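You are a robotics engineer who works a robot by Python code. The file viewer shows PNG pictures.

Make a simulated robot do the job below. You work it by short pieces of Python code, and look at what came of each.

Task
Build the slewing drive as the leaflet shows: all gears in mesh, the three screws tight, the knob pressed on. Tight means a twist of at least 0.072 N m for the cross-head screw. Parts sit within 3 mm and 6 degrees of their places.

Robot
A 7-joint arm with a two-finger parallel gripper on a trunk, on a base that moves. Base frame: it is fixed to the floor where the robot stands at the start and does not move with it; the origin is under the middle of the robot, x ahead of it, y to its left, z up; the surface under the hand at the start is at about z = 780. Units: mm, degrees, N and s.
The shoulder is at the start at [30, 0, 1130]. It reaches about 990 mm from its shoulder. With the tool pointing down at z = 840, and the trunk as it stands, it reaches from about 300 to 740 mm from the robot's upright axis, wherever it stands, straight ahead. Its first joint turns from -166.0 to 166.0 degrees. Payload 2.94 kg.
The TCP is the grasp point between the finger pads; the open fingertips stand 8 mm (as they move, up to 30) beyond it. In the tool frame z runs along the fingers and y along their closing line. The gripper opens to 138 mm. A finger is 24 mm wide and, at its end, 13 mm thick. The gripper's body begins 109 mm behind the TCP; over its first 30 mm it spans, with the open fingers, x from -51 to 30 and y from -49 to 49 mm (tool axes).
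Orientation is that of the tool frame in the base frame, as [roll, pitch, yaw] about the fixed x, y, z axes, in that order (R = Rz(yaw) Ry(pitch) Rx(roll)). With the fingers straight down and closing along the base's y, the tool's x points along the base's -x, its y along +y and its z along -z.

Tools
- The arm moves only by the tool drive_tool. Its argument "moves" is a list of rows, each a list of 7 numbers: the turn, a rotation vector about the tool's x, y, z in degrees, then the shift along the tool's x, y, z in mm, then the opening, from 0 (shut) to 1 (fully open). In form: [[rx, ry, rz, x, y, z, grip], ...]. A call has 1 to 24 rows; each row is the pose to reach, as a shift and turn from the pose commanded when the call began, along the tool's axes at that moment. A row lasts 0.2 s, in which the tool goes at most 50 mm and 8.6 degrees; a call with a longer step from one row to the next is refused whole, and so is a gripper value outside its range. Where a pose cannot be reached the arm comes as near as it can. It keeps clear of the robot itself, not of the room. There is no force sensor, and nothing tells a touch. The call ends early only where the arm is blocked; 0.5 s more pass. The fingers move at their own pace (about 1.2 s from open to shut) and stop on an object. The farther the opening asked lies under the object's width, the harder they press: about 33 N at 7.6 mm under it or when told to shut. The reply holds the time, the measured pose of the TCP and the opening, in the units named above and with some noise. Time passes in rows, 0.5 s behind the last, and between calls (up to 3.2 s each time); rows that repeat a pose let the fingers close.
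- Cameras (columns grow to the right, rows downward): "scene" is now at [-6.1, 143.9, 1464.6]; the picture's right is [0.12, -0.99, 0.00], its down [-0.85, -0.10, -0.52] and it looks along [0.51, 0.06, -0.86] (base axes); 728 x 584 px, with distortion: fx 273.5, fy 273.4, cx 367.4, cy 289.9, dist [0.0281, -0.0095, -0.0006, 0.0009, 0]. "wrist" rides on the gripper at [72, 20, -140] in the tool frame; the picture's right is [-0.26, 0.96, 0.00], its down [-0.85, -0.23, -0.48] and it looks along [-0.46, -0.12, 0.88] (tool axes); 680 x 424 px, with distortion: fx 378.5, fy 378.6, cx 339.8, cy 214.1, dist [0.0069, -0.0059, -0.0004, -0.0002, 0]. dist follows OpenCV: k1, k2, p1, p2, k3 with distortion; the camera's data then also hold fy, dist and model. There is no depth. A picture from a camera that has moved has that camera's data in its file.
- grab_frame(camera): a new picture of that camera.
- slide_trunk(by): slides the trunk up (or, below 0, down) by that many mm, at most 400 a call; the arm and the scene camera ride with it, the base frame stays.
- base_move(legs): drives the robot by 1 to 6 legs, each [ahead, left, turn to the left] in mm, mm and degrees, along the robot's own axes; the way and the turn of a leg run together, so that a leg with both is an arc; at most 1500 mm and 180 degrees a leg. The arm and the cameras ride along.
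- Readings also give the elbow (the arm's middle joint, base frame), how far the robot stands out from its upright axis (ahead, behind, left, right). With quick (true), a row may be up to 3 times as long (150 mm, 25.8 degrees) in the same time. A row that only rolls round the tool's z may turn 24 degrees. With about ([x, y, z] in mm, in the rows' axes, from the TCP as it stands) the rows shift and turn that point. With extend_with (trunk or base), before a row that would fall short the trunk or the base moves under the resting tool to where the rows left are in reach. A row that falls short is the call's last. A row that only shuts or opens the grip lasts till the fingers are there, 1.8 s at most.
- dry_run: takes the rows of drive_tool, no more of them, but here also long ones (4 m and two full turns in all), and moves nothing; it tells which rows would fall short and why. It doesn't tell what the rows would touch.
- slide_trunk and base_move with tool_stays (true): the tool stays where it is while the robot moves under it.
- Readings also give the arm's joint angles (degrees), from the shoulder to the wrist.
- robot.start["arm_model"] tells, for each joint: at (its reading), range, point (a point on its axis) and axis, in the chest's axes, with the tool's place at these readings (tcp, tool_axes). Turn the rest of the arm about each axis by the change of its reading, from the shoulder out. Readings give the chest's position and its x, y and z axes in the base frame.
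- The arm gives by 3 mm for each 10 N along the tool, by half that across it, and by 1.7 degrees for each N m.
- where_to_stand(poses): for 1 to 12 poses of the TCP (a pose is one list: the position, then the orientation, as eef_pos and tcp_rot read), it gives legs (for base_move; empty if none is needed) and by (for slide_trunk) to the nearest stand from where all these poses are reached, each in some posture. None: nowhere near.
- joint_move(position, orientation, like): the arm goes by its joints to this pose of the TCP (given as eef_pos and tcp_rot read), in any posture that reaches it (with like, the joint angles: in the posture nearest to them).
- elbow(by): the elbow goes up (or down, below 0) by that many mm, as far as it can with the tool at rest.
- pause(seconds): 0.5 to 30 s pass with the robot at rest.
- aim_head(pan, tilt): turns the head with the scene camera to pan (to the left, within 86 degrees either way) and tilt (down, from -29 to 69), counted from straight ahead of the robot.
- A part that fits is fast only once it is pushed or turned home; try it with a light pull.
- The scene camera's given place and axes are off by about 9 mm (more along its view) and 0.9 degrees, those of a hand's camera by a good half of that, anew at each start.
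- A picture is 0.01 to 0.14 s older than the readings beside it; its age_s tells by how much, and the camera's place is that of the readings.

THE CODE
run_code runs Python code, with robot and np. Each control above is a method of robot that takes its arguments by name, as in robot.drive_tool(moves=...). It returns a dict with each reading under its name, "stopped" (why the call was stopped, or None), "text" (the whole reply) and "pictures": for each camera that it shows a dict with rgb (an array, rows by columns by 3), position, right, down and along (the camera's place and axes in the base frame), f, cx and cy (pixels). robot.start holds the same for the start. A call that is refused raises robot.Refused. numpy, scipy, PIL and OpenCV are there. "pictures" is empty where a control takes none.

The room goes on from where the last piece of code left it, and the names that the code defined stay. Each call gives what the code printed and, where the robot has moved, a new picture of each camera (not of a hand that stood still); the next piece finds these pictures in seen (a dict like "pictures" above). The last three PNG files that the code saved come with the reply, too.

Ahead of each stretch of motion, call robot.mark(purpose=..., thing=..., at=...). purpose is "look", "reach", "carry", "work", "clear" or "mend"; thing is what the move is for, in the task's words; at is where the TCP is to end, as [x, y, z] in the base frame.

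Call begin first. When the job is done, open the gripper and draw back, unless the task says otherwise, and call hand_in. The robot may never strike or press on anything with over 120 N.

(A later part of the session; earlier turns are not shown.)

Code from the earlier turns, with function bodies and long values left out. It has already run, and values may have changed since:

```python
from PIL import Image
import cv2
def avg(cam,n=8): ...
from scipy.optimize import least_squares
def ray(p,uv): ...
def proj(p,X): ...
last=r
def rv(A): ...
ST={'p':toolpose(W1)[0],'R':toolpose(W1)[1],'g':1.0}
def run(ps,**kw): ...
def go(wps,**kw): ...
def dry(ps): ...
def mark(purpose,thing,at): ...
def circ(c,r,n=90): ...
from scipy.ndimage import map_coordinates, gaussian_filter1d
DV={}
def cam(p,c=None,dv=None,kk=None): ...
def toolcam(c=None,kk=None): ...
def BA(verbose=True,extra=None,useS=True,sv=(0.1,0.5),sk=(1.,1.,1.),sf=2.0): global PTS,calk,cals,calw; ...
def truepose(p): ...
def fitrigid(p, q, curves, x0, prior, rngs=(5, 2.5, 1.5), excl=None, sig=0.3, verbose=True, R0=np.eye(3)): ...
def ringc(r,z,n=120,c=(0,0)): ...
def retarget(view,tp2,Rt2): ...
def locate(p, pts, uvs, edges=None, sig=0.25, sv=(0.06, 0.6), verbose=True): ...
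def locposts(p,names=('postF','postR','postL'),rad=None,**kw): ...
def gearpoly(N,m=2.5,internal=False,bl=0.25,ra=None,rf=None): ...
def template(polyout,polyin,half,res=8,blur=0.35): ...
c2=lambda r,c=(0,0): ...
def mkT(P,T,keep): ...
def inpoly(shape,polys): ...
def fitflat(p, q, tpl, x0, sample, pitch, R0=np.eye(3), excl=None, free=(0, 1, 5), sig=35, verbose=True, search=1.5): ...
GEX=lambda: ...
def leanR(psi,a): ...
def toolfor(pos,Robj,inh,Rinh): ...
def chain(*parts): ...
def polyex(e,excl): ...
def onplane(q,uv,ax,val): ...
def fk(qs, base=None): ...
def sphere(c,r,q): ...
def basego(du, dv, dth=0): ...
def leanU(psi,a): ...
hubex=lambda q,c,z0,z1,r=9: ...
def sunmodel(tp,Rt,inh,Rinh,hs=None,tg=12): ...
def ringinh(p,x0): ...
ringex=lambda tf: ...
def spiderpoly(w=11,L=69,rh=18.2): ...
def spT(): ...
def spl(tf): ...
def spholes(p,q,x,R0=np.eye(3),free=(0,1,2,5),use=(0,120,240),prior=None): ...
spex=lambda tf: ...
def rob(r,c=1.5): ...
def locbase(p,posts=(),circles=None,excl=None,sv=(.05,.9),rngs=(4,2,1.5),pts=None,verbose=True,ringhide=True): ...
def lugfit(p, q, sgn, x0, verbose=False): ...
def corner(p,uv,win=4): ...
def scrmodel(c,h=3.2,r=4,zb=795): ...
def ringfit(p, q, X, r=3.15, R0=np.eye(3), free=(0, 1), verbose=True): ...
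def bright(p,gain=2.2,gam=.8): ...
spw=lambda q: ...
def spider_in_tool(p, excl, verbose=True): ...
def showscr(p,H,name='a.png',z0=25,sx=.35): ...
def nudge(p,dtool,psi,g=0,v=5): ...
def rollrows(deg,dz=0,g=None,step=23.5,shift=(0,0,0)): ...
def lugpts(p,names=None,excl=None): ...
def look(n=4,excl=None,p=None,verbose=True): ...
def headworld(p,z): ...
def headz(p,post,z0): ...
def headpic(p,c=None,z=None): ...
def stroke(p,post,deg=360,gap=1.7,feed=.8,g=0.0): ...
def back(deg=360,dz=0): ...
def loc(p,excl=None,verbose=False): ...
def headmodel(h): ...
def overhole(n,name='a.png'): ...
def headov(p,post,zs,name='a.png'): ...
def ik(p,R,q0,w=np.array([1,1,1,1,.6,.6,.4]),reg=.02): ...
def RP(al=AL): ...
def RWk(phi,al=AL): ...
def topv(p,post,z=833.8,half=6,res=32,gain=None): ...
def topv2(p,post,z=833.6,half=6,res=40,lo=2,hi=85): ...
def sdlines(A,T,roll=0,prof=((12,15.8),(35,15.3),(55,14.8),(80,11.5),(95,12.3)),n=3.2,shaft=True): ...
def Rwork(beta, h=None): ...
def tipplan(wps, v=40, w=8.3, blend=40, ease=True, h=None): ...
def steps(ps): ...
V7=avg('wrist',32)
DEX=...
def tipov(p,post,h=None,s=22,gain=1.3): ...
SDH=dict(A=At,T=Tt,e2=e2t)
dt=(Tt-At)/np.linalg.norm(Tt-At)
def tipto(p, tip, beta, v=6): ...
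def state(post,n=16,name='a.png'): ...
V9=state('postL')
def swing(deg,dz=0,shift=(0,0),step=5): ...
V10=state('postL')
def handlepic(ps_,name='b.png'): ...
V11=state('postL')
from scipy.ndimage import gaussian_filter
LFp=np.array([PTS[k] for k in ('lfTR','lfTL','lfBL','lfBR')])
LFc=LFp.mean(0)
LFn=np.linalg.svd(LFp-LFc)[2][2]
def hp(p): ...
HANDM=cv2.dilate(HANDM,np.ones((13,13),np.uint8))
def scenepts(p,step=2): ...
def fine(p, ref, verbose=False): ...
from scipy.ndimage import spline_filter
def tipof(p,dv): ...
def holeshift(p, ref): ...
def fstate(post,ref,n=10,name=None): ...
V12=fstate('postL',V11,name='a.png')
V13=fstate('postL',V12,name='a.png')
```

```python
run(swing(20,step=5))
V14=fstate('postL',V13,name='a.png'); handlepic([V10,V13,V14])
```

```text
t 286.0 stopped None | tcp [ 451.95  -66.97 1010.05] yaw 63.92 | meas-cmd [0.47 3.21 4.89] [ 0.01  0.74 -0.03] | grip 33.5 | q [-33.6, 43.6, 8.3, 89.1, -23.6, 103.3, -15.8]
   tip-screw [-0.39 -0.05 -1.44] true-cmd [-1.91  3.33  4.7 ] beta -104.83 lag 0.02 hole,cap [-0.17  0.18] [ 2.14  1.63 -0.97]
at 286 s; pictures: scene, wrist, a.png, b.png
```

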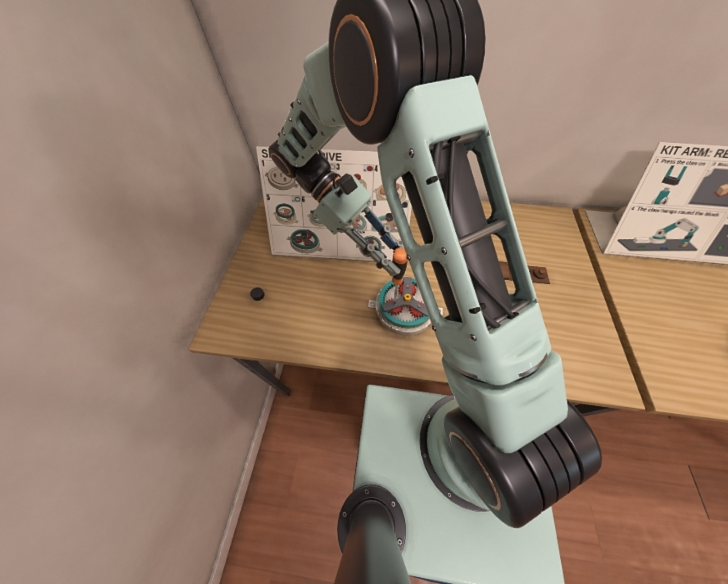

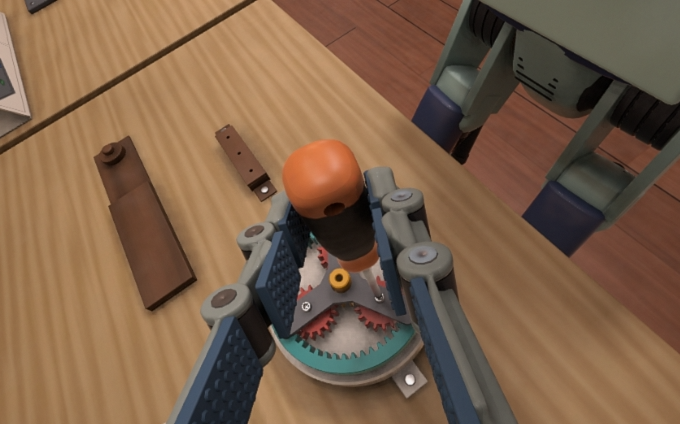

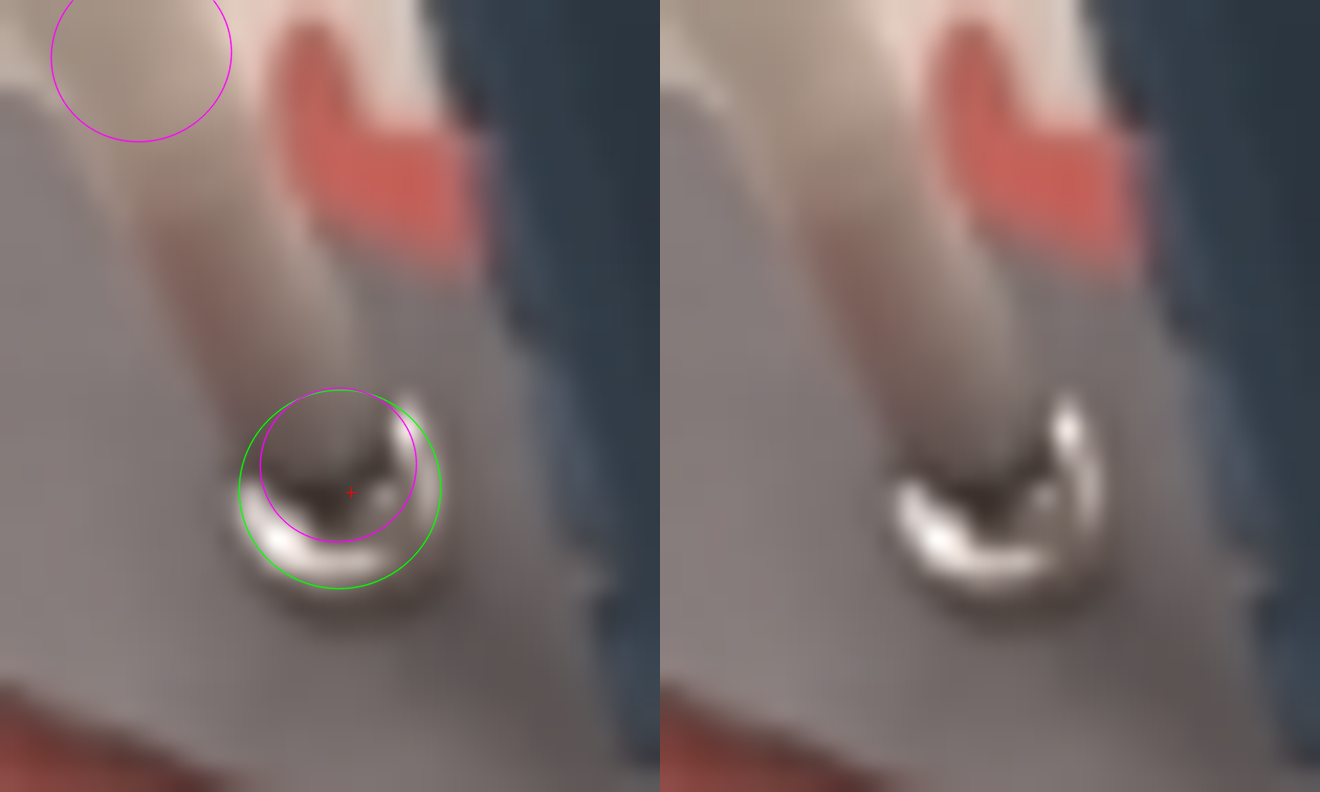

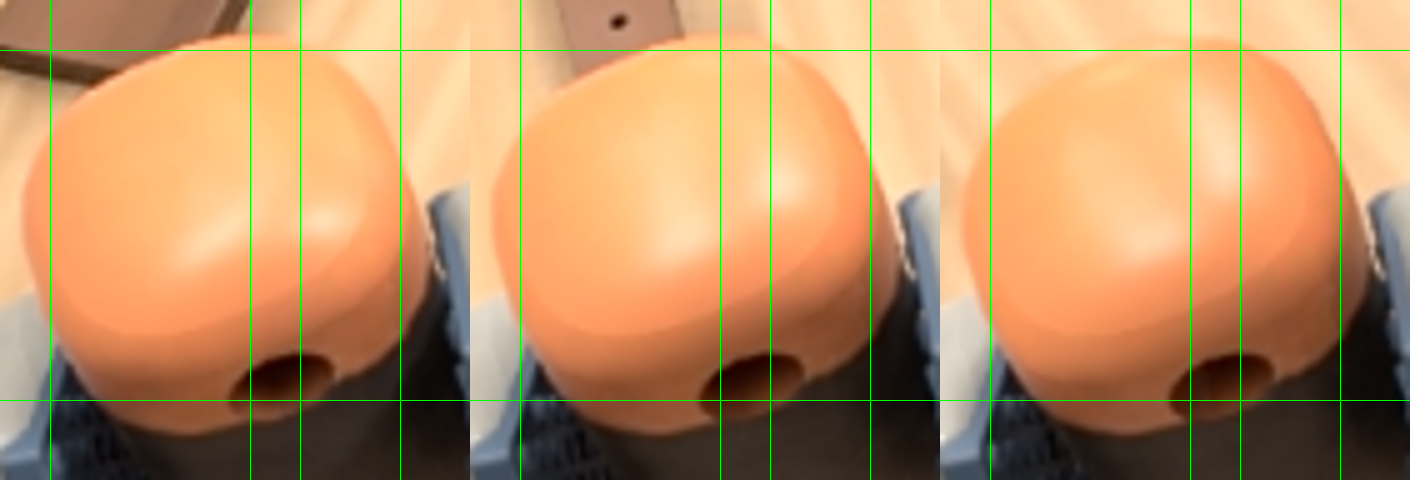

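```python
sw=swing(33,step=5.5); dry(sw)
run(sw)
V15=fstate('postL',V14,name='a.png'); handlepic([V10,V14,V15])
```

```text
every row is in reach
t 287.7 stopped None | tcp [ 459.96  -77.04 1010.93] yaw 31.13 | meas-cmd [-0.34  1.64  5.77] [0.32 1.   0.19] | grip 33.5 | q [-23.9, 48.4, 2.5, 79.4, -5.4, 109.8, -4.7]
   tip-screw [-0.54  0.2  -0.95] true-cmd [-2.06  3.58  5.19] beta -137.72 lag 0.13 hole,cap [-0.61  0.17] [ 3.36 -1.68  3.73]
at 288 s; pictures: scene, wrist, a.png, b.png
```

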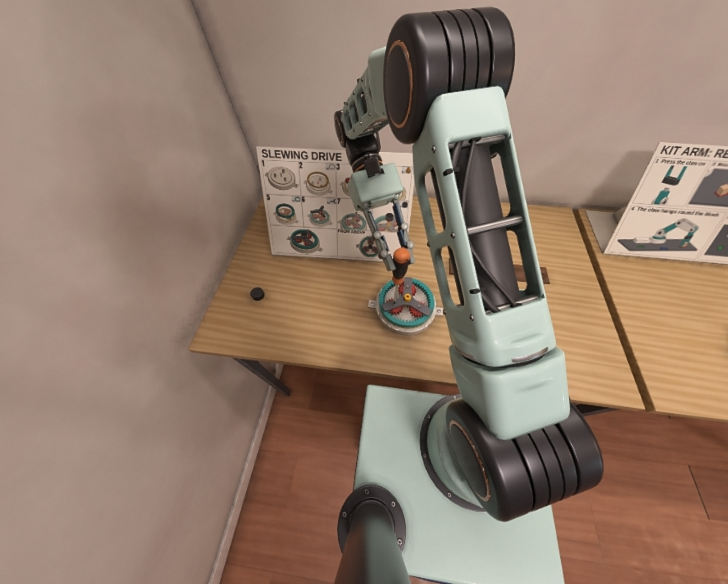

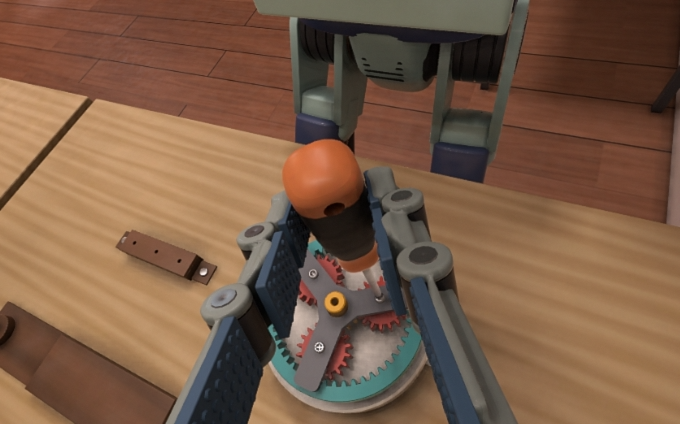

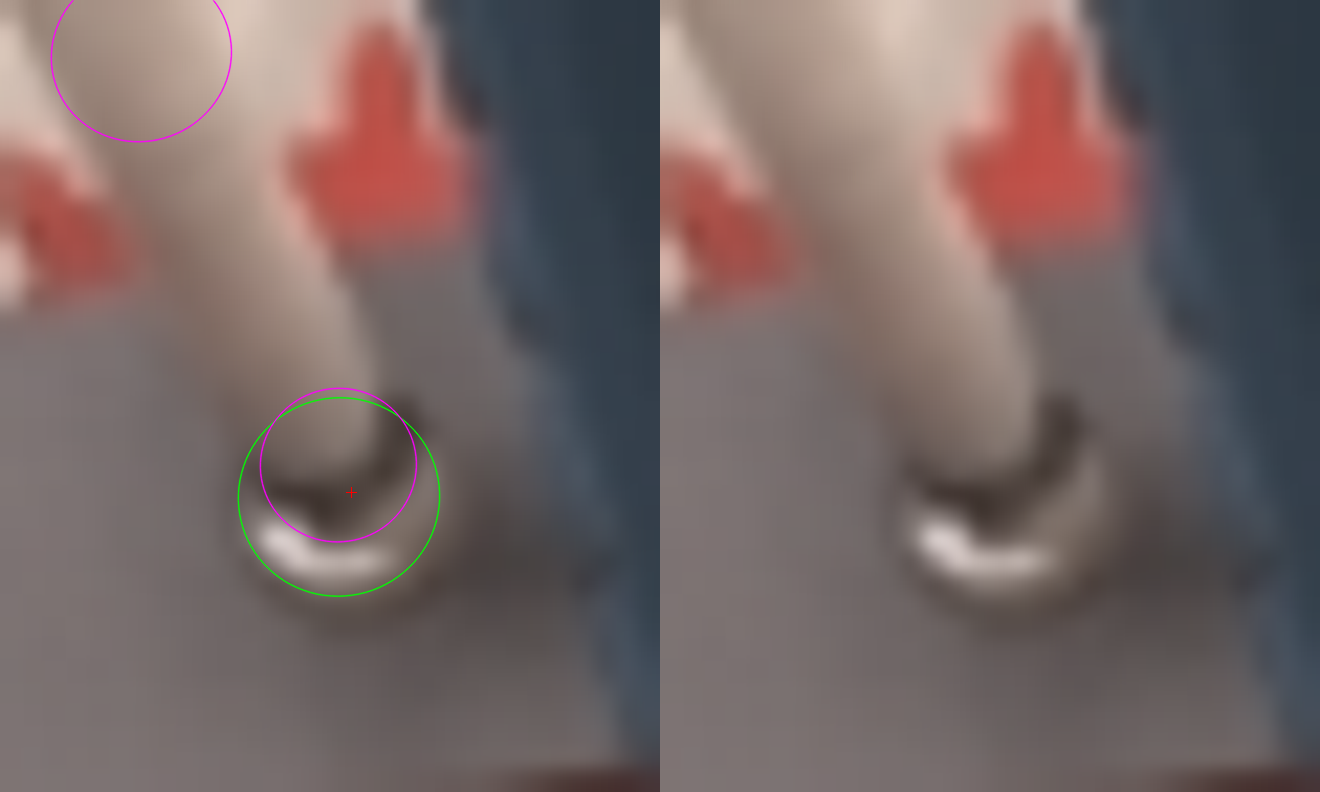

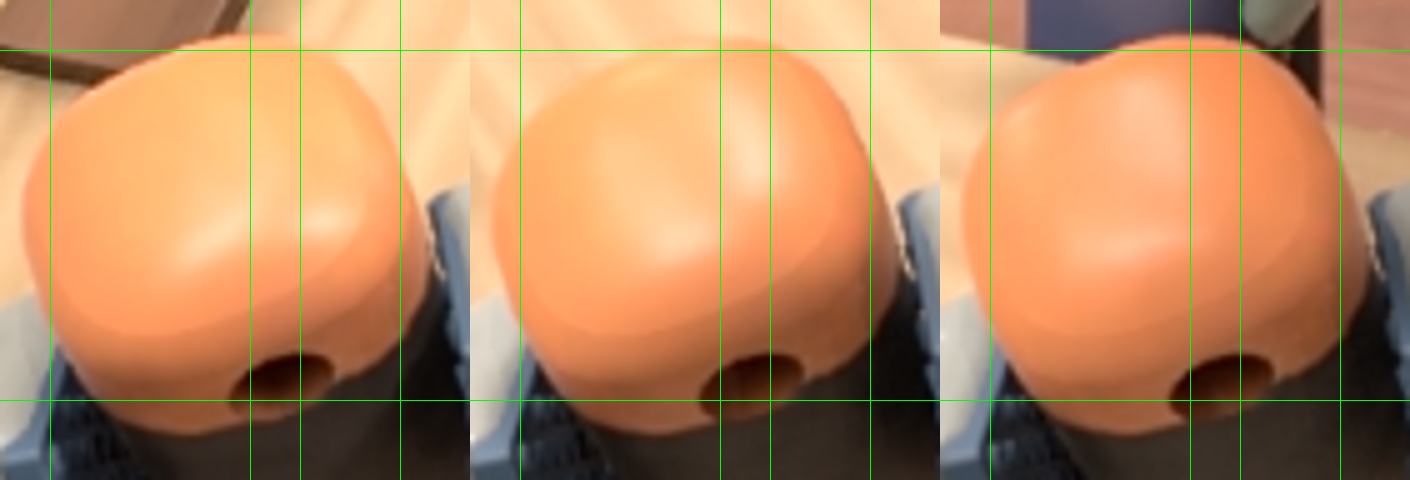

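```python
for d in (25,45,70,110): print(d,end=' '); dry(swing(d,step=5))
q=last['joint angles']
for d in (15,30,45,60,75,90,120):
    p_,R_,_=swing(d)[-1]; q,e=ik(p_,R_,q); P=fk(q)[0]; print(d,q.round(),'%.1f'%e,'wrist',P[5].round(),'elbow',P[3].round())
Image.fromarray(np.vstack([np.hstack([topv(p,n,833.6) for n in ('postL','postF','postR')]) for p in (V7,V14,V15)])).save('a.png')
```

```text
25 every row is in reach
45 every row is in reach
70 every row is in reach
110 every row is in reach
15 [-19.  48.   0.  80.   3. 109.   2.] 0.0 wrist [ 682.  -23. 1153.] elbow [ 402. -119. 1344.]
30 [-14.  47.  -2.  82.  11. 107.   7.] 0.0 wrist [ 691.  -88. 1153.] elbow [ 405. -145. 1350.]
45 [-10.  45.  -5.  87.  20. 103.  12.] 0.0 wrist [ 683. -153. 1153.] elbow [ 400. -170. 1362.]
60 [-6. 41. -8. 94. 28. 99. 16.] 0.0 wrist [ 658. -213. 1153.] elbow [ 388. -192. 1378.]
75 [ -2.  37. -10. 103.  35.  93.  19.] 0.0 wrist [ 619. -265. 1153.] elbow [ 370. -211. 1396.]
90 [  1.  33. -13. 112.  43.  87.  20.] 0.0 wrist [ 568. -305. 1153.] elbow [ 347. -224. 1416.]
120 [  5.  22. -18. 134.  60.  74.  21.] 0.0 wrist [ 443. -339. 1153.] elbow [ 288. -238. 1452.]
at 288 s; pictures: scene, wrist, a.png
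```

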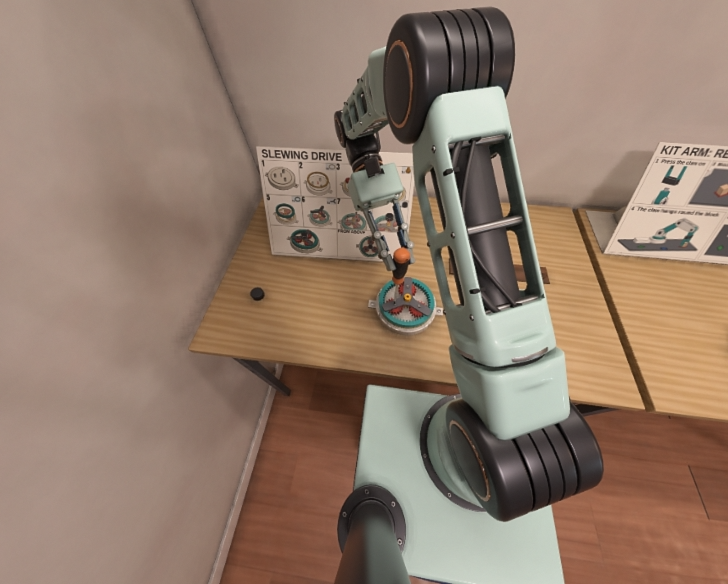

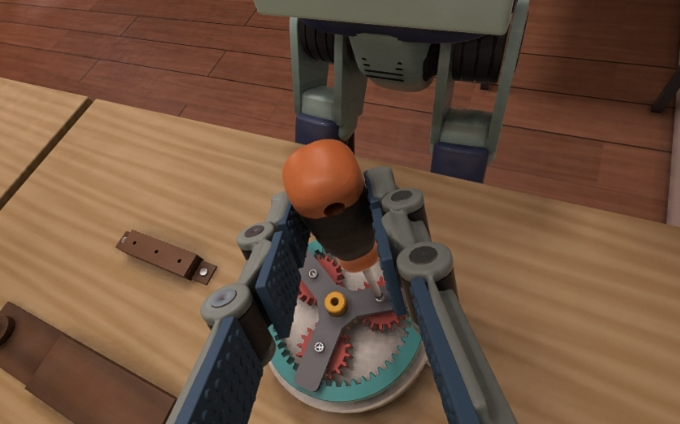

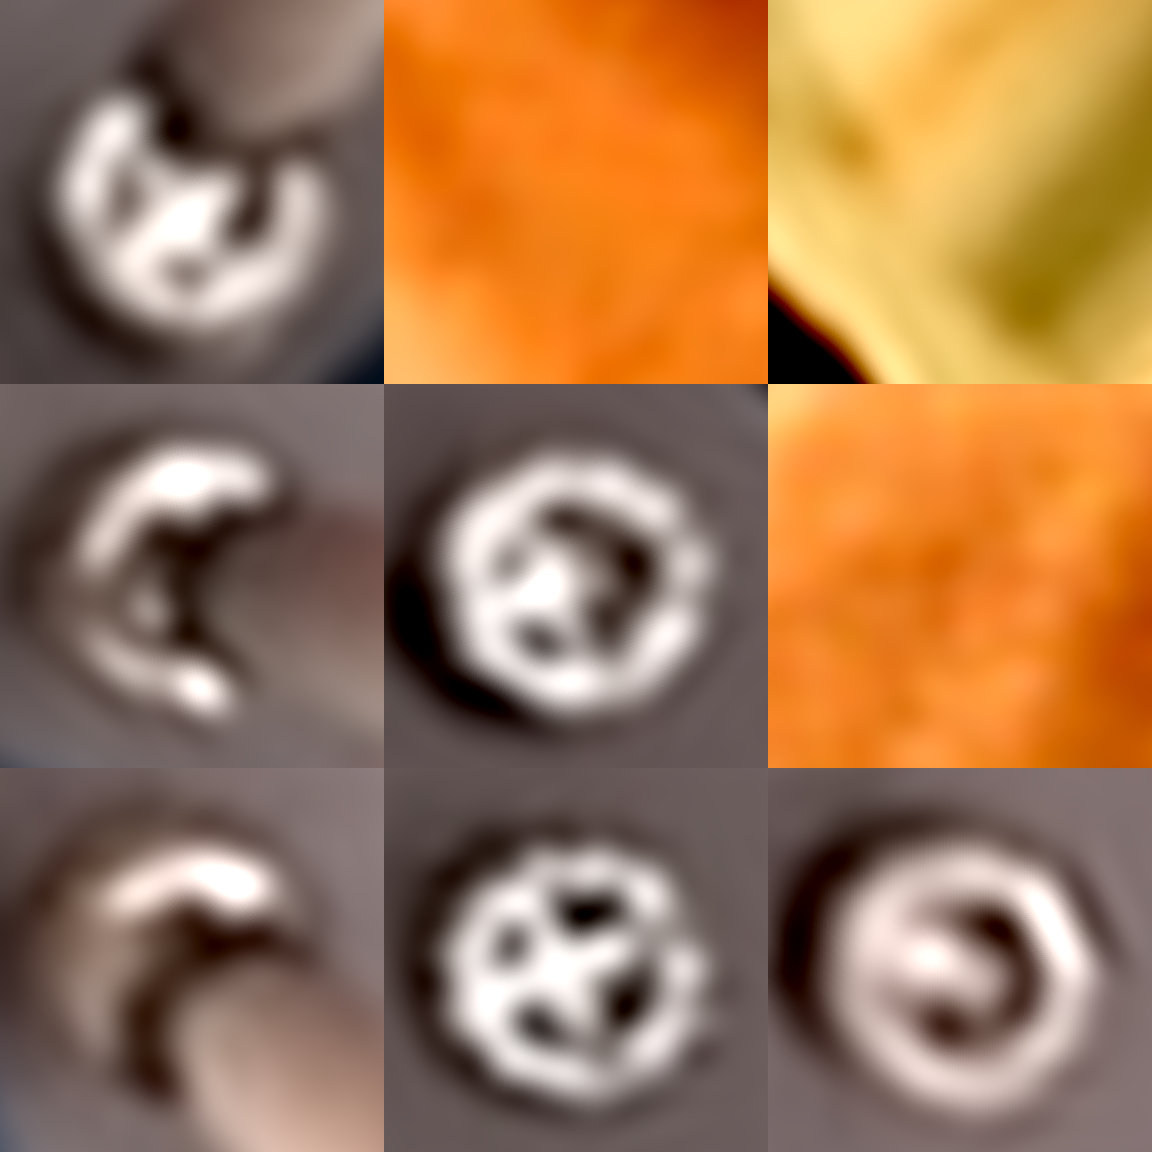

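```python
run(swing(45,step=6.5))
V16=fstate('postL',V15,name='a.png'); handlepic([V10,V15,V16])
```

```text
t 289.5 stopped None | tcp [ 461.66  -93.03 1010.51] yaw -14.09 | meas-cmd [-0.66  2.05  5.35] [ 0.67  0.9  -0.03] | grip 33.5 | q [-9.7, 44.9, -4.9, 86.8, 20.1, 104.7, 12.3]
   tip-screw [-0.17  0.38 -0.96] true-cmd [-1.69  3.75  5.19] beta 177.14 lag -0.01 hole,cap [-0.7   0.33] [ 0.64 -3.53  7.7 ]
at 289 s; pictures: scene, wrist, a.png, b.png
```

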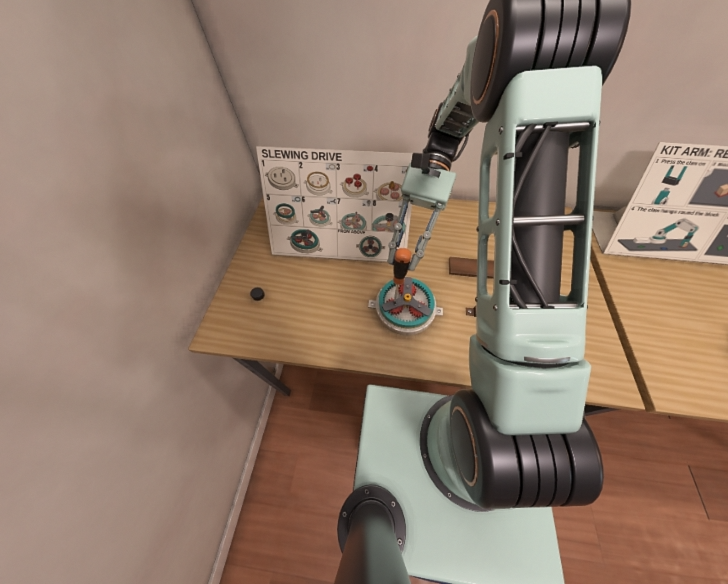

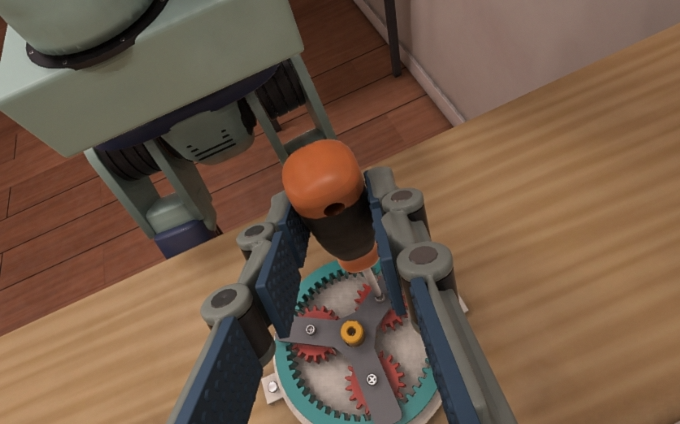

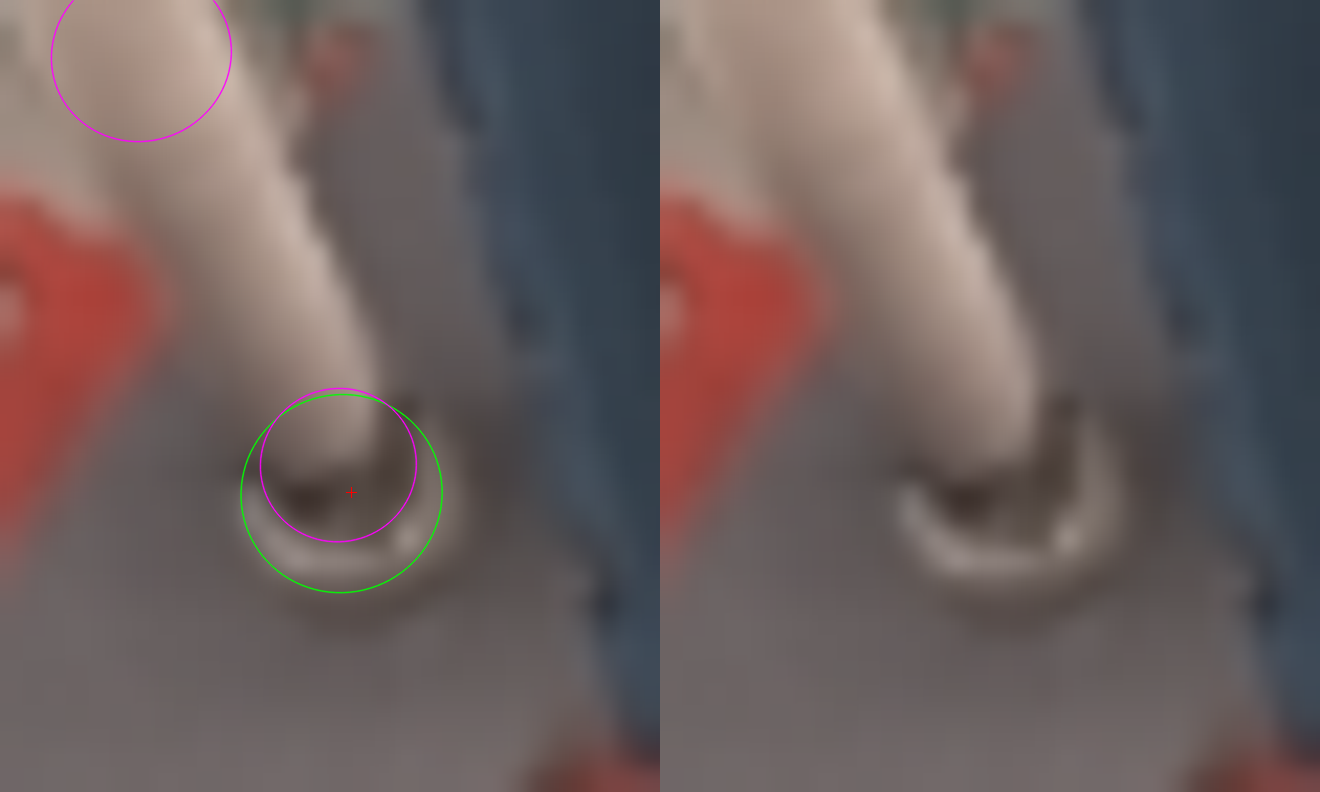

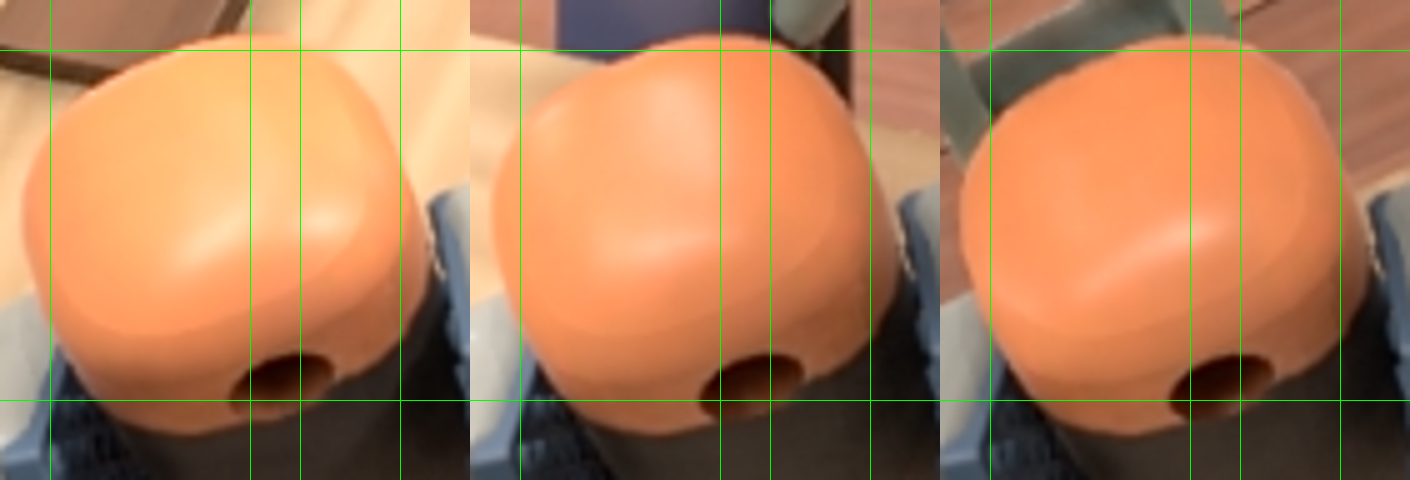

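```python
run(swing(38,step=6.5))
V17=fstate('postL',V16); I1=tipov(V17,'postL',s=14)
hs=holeshift(V17,V16)[0]
if abs(hs).max()<1 and abs(V17['tip'][2]-V16['tip'][2])<.6:
    run(swing(35,step=6)); V18=fstate('postL',V17); I1=np.vstack([I1,tipov(V18,'postL',s=14)]); handlepic([V10,V17,V18])
Image.fromarray(I1).save('a.png')
```

```text
t 291.2 stopped None | tcp [ 454.29 -104.62 1010.78] yaw -51.86 | meas-cmd [-0.09  2.04  5.61] [0.97 0.63 0.2 ] | grip 33.5 | q [0.1, 35.0, -11.1, 107.3, 39.3, 91.4, 20.0]
   tip-screw [-0.15  0.81 -0.33] true-cmd [-1.67  4.19  5.81] beta 139.32 lag 0.17 hole,cap [-1.11  1.11] [ 0.39 -2.93  8.2 ]
at 291 s; pictures: scene, wrist, a.png
```

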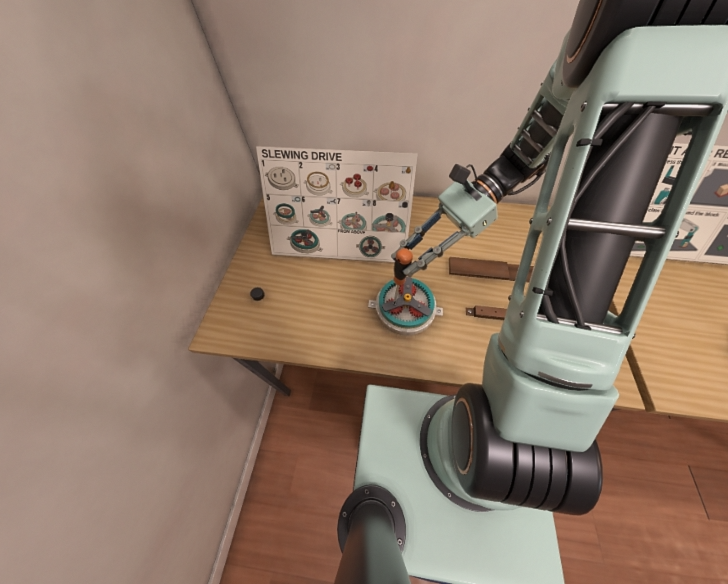

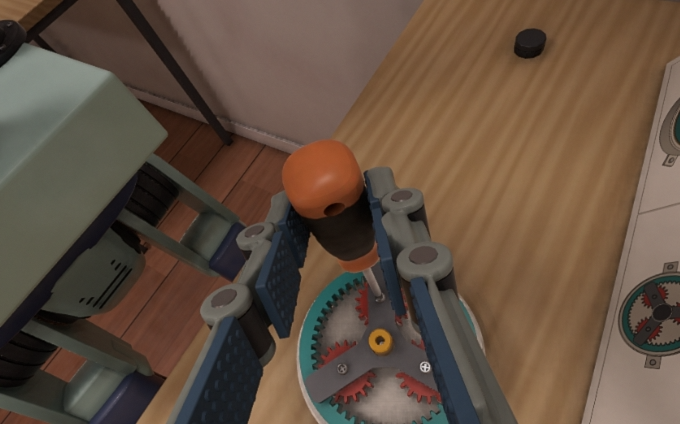

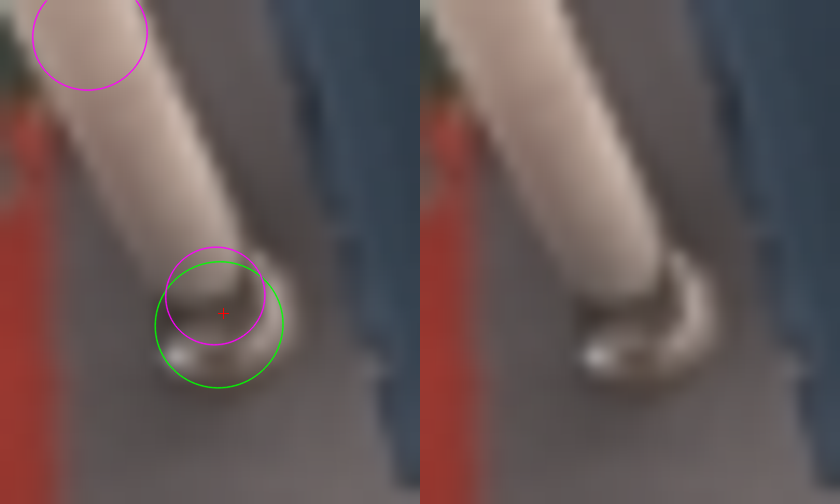

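```python
def hubshift(p):
    q=cam(p); hull=cv2.convexHull(proj(q,np.vstack([circ((458.66,-118.45,841.3),9),circ((458.66,-118.45,829.3),9)])).astype(np.float32))[:,0]
    M=cv2.moments(hull); c=np.array([M['m10'],M['m01']])/M['m00']
    x0,y0=(c-22).astype(int); f=p['f32'][y0:y0+45,x0:x0+45].astype(float); y=(f[...,0]+f[...,1])/2-f[...,2]*1.15
    yy,xx=np.mgrid[y0:y0+45,x0:x0+45]; dist=np.array([cv2.pointPolygonTest(hull,(float(a),float(b)),True) for a,b in zip(xx.ravel(),yy.ravel())]).reshape(45,45)
    sat=y/(f.mean(2)+10); lo=np.median(sat[(dist<-2.5)&(dist>-3.5)]); m=np.clip((sat-lo-.25)/.4,0,1); m[dist>2]=1; m[dist<-2.5]=0
    return np.array([(m*xx).sum(),(m*yy).sum()])/m.sum()-c,m.sum()/M['m00']
tpix=proj(toolcam(),SDH['T']); ax=proj(toolcam(),SDH['T']+dt)-tpix; print(tpix,ax)
for nm in ('V14','V15','V16','V17'):
    p=globals()[nm]; s,ar=hubshift(p); hx=proj(cam(p),[440,-85.95,833.6])+s-tpix
    print(nm,'shift',s,'area %.2f'%ar,'head-tip px',hx,'along (mm) %.2f'%(hx@ax/(ax@ax)),'across px %.2f'%(np.cross(ax,hx)/np.linalg.norm(ax)))
for nm in ('V9','V10','V11','V12','V13','V14'):
    p=globals()[nm]; hx=proj(cam(p),[440,-85.95,833.6])-tpix
    print(nm,'head-tip px',hx,'along (mm) %.2f'%(hx@ax/(ax@ax)),'across px %.2f'%(np.cross(ax,hx)/np.linalg.norm(ax)))
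def tipz(p,s=14,box=(368,286,392,308)):
    f=p['f32'][box[1]:box[3],box[0]:box[2]]; f=np.clip(f/np.percentile(f,98),0,1)**.9*255
    im=cv2.resize(f.astype(np.uint8),None,fx=s,fy=s,interpolation=cv2.INTER_CUBIC)
    cv2.line(im,(0,15*s),(400,15*s),(0,255,0),1); cv2.line(im,(16*s,0),(16*s,400),(0,255,0),1); return im
T=[tipz(globals()[n]) for n in ('V9','V10','V11','V12','V13','V14','V15','V16','V17')]; T.append(T[0]*0)
Image.fromarray(np.vstack([np.hstack(T[:5]),np.hstack(T[5:])])).save('a.png')
```

```text
[379.47 296.87] [0.15 0.31]
V14 shift [ 0.15 -0.64] area 1.03 head-tip px [-0.38 -0.8 ] along (mm) -2.59 across px -0.00
V15 shift [-0.12 -0.7 ] area 1.01 head-tip px [-0.7  -0.51] along (mm) -2.24 across px 0.41
V16 shift [-0.21 -1.02] area 1.01 head-tip px [-0.67 -0.99] along (mm) -3.45 across px 0.18
V17 shift [-0.5  -1.88] area 1.05 head-tip px [-0.83 -1.08] along (mm) -3.90 across px 0.28
V9 head-tip px [-0.49  0.06] along (mm) -0.48 across px 0.47
V10 head-tip px [-0.72 -0.25] along (mm) -1.57 across px 0.54
V11 head-tip px [-0.67 -0.06] along (mm) -1.01 across px 0.58
V12 head-tip px [-0.65 -0.14] along (mm) -1.21 across px 0.53
V13 head-tip px [-0.53 -0.17] along (mm) -1.12 across px 0.41
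V14 head-tip px [-0.53 -0.16] along (mm) -1.09 across px 0.41
at 291 s; pictures: a.png
```

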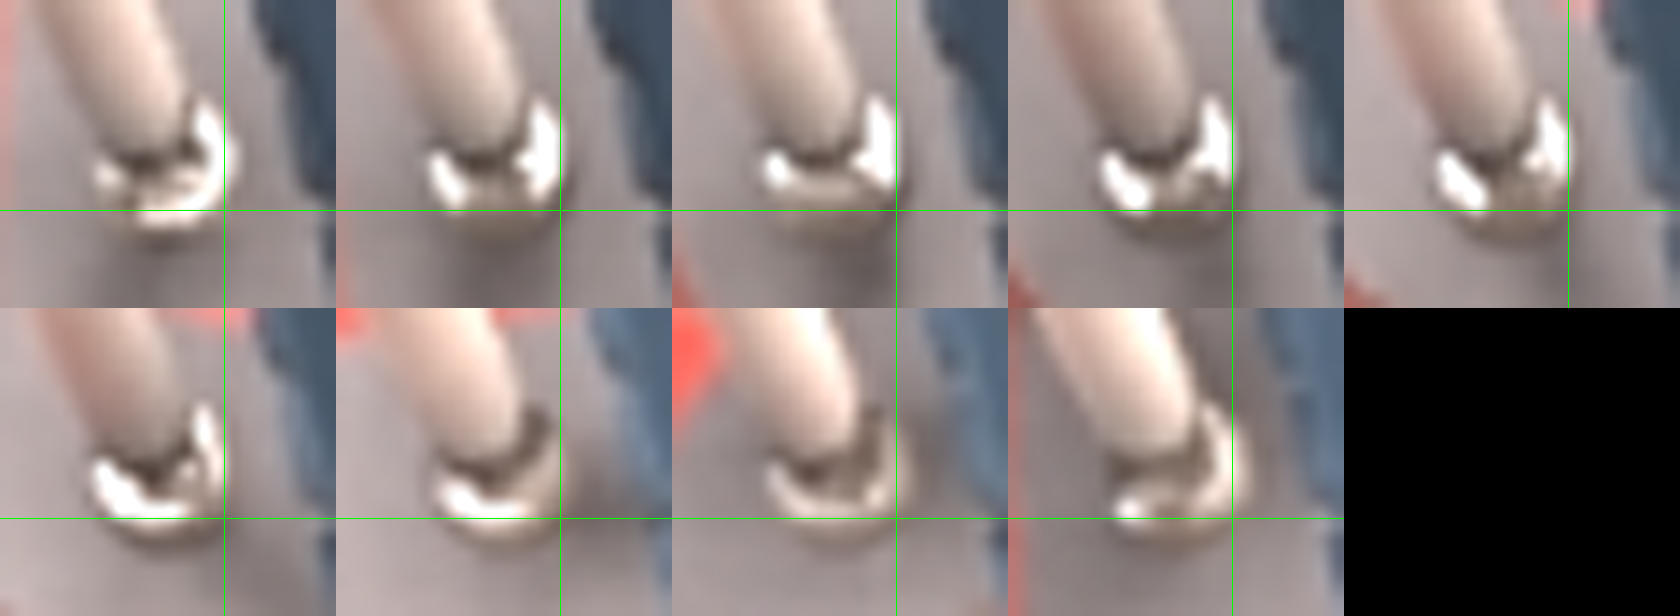

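```python
sw=swing(35,step=6); dry(sw); run(sw); V18=fstate('postL',None); handlepic([V10,V17,V18])
Image.fromarray(np.hstack([tipz(p) for p in (V9,V14,V17,V18)])).save('a.png')
```

```text
every row is in reach
t 292.8 stopped None | tcp [ 441.09 -109.97 1010.46] yaw -86.56 | meas-cmd [-1.02  0.93  5.3 ] [0.86 0.43 0.49] | grip 33.5 | q [5.9, 22.4, -16.6, 131.7, 57.9, 76.3, 21.7]
   tip-screw [ 0.26 -0.18 -1.77] true-cmd [-1.26  3.2   4.38] beta 104.63 lag 0.49 hole,cap [0.65 3.12] [ 0.82 -2.57  7.24]
at 293 s; pictures: scene, wrist, b.png, a.png
```

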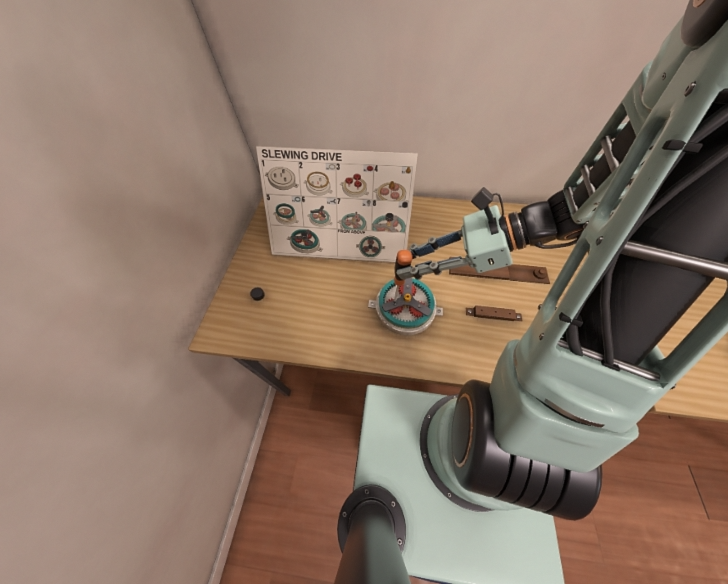

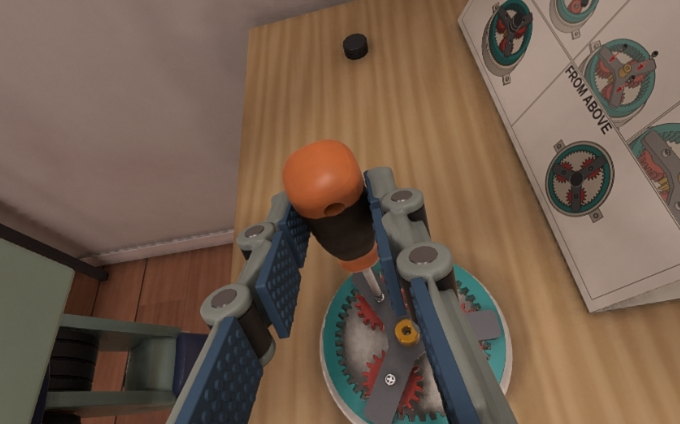

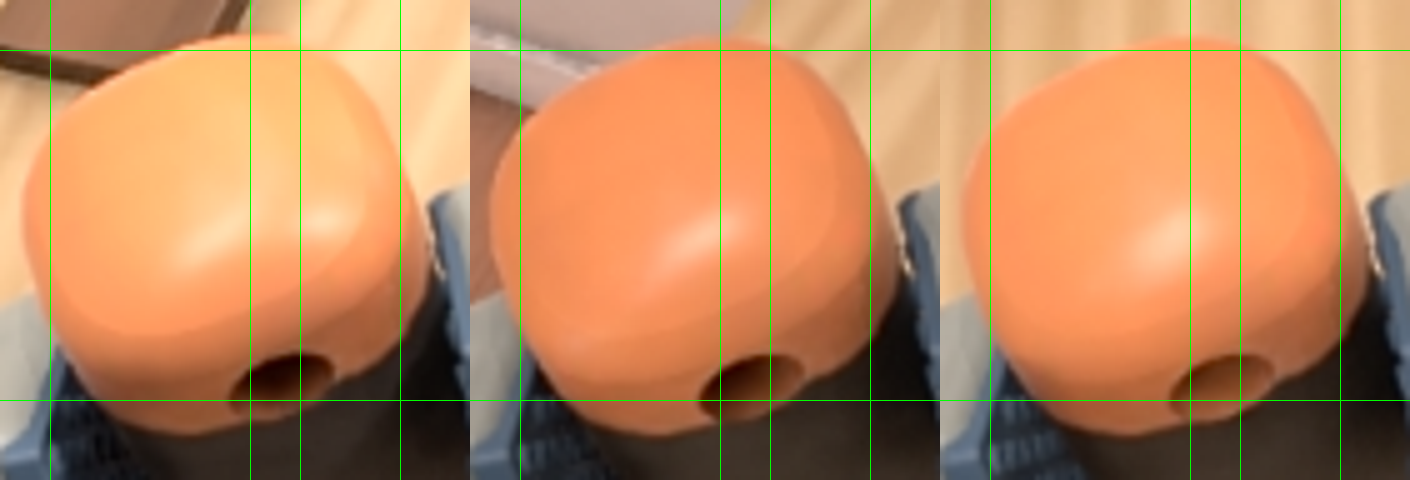

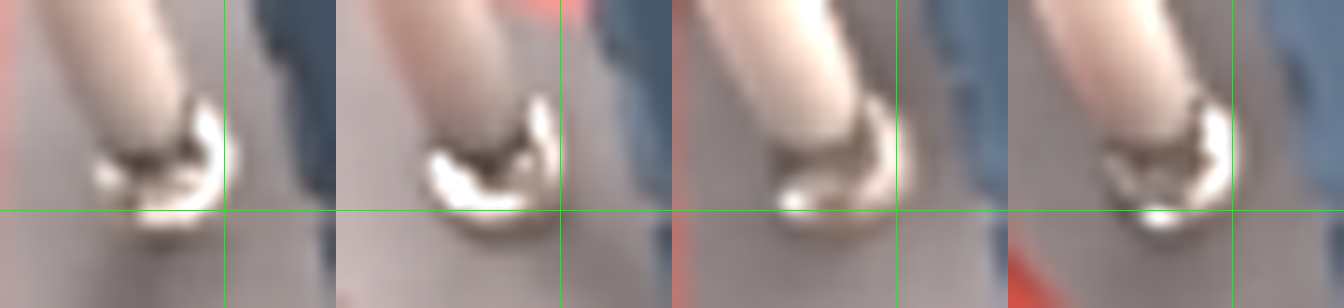

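```python
sw=swing(12,step=4); dry(sw); run(sw); V19=fstate('postL',None); handlepic([V10,V18,V19])
Image.fromarray(np.hstack([tipz(p) for p in (V9,V14,V18,V19)])).save('a.png')
DV[V19['key']]=fine(V19,V18,True); print(tipof(V18,DV[V18['key']]),tipof(V19,DV[V19['key']]))
```

```text
every row is in reach
t 293.8 stopped None | tcp [ 436.64 -108.67 1010.76] yaw -98.80 | meas-cmd [-0.97  1.88  5.6 ] [1.08 0.15 0.26] | grip 33.5 | q [7.2, 17.5, -18.2, 140.9, 65.9, 70.8, 20.8]
   tip-screw [ 0.27 -0.05 -1.63] true-cmd [-1.25  3.32  4.52] beta 92.39 lag 0.25 hole,cap [-0.12  2.87] [ 0.75 -2.55  6.87]
n 19768 9359 cost 1252.8050677692022 375.8457364166416 sd [0.02 0.03 0.01 0.11 0.07 0.12]
[440.26 -86.13 831.83 104.63] [440.3  -86.09 832.23  92.49]
at 294 s; pictures: scene, wrist, b.png, a.png
```

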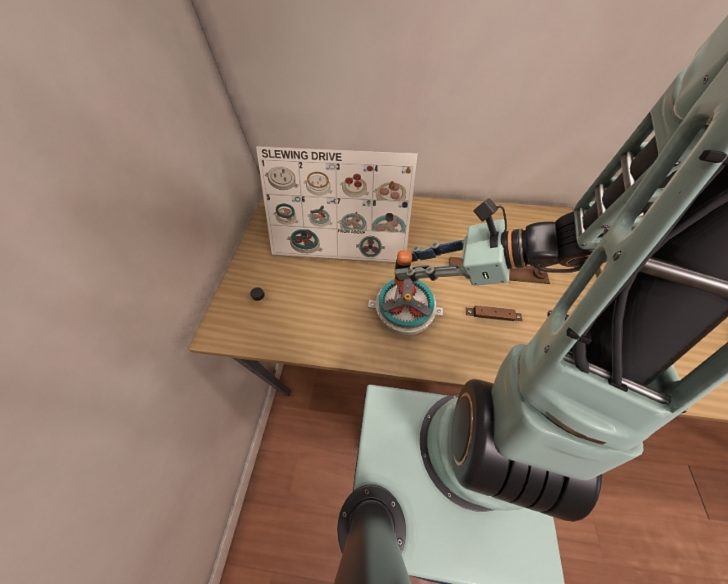

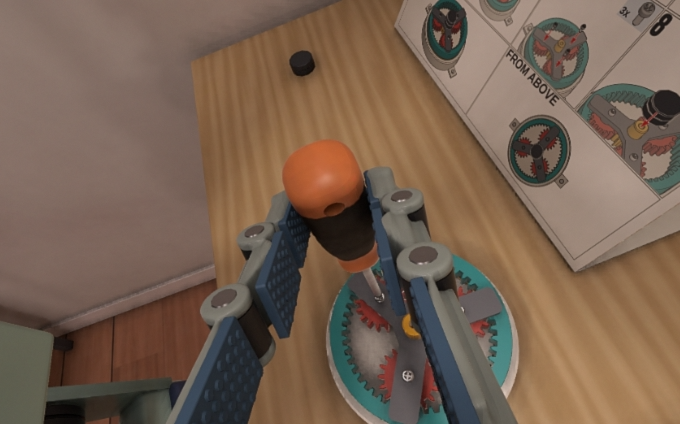

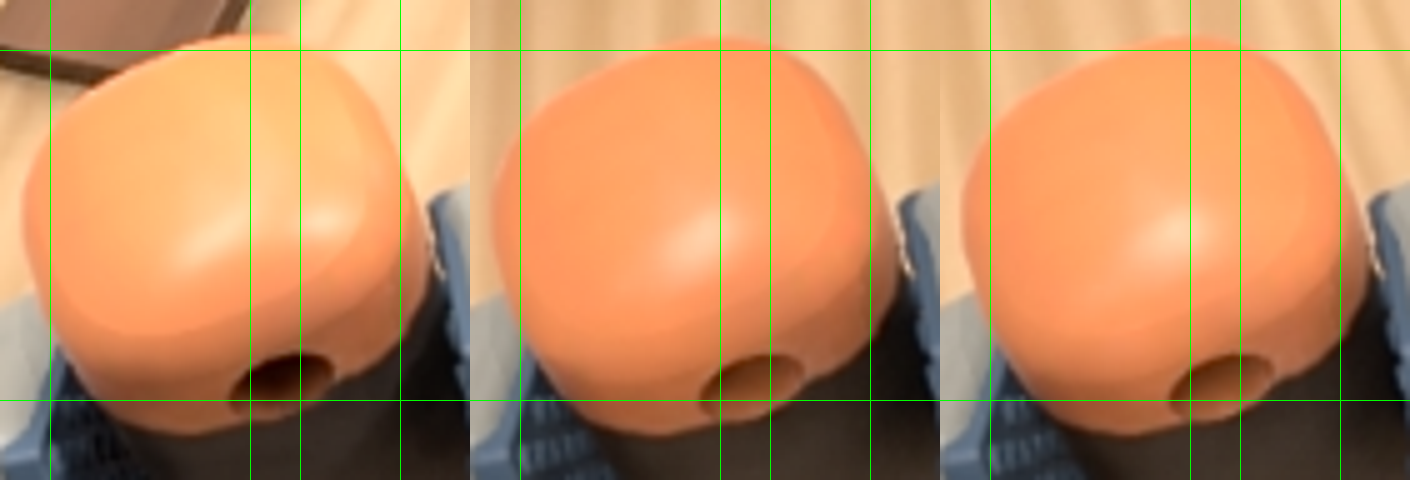

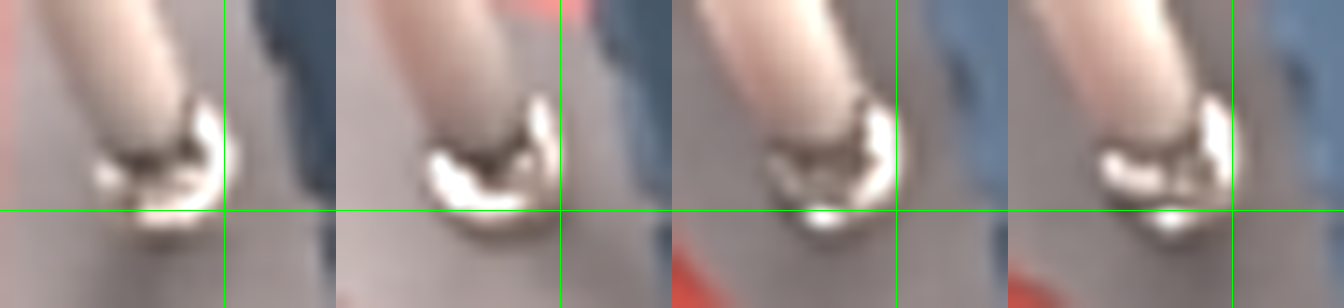

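```python
mark('clear','screw 2 with the screwdriver',ST['p']+[0,0,24])
go([(ST['p']+[0,0,24],ST['R'],0.,7)])
V20=fstate('postL',None,n=32); DV[V20['key']]=fine(V20,V19,True); print(tipof(V20,DV[V20['key']]))
Image.fromarray(np.hstack([topv(V20,n,833.6) for n in ('postL','postF','postR')])).save('a.png')
```

```text
t 295.0 stopped None | tcp [ 437.12 -108.05 1032.  ] yaw -99.06 | meas-cmd [-0.49  2.5   2.84] [ 0.32  0.36 -0.02] | grip 33.5 | q [6.3, 12.8, -18.5, 140.5, 63.7, 70.9, 26.3]
   tip-screw [ 0.29 -2.16 19.28] true-cmd [-1.23  1.21  1.43] beta 92.11 lag -0.02 hole,cap [0.33 3.29] [ 0.84 -2.25  6.79]
n 22654 10768 cost 1188.7539577591542 365.8083695798898 sd [0.01 0.02 0.01 0.11 0.07 0.1 ]
[440.6  -88.08 853.03  92.09]
at 295 s; pictures: scene, wrist, a.png
```

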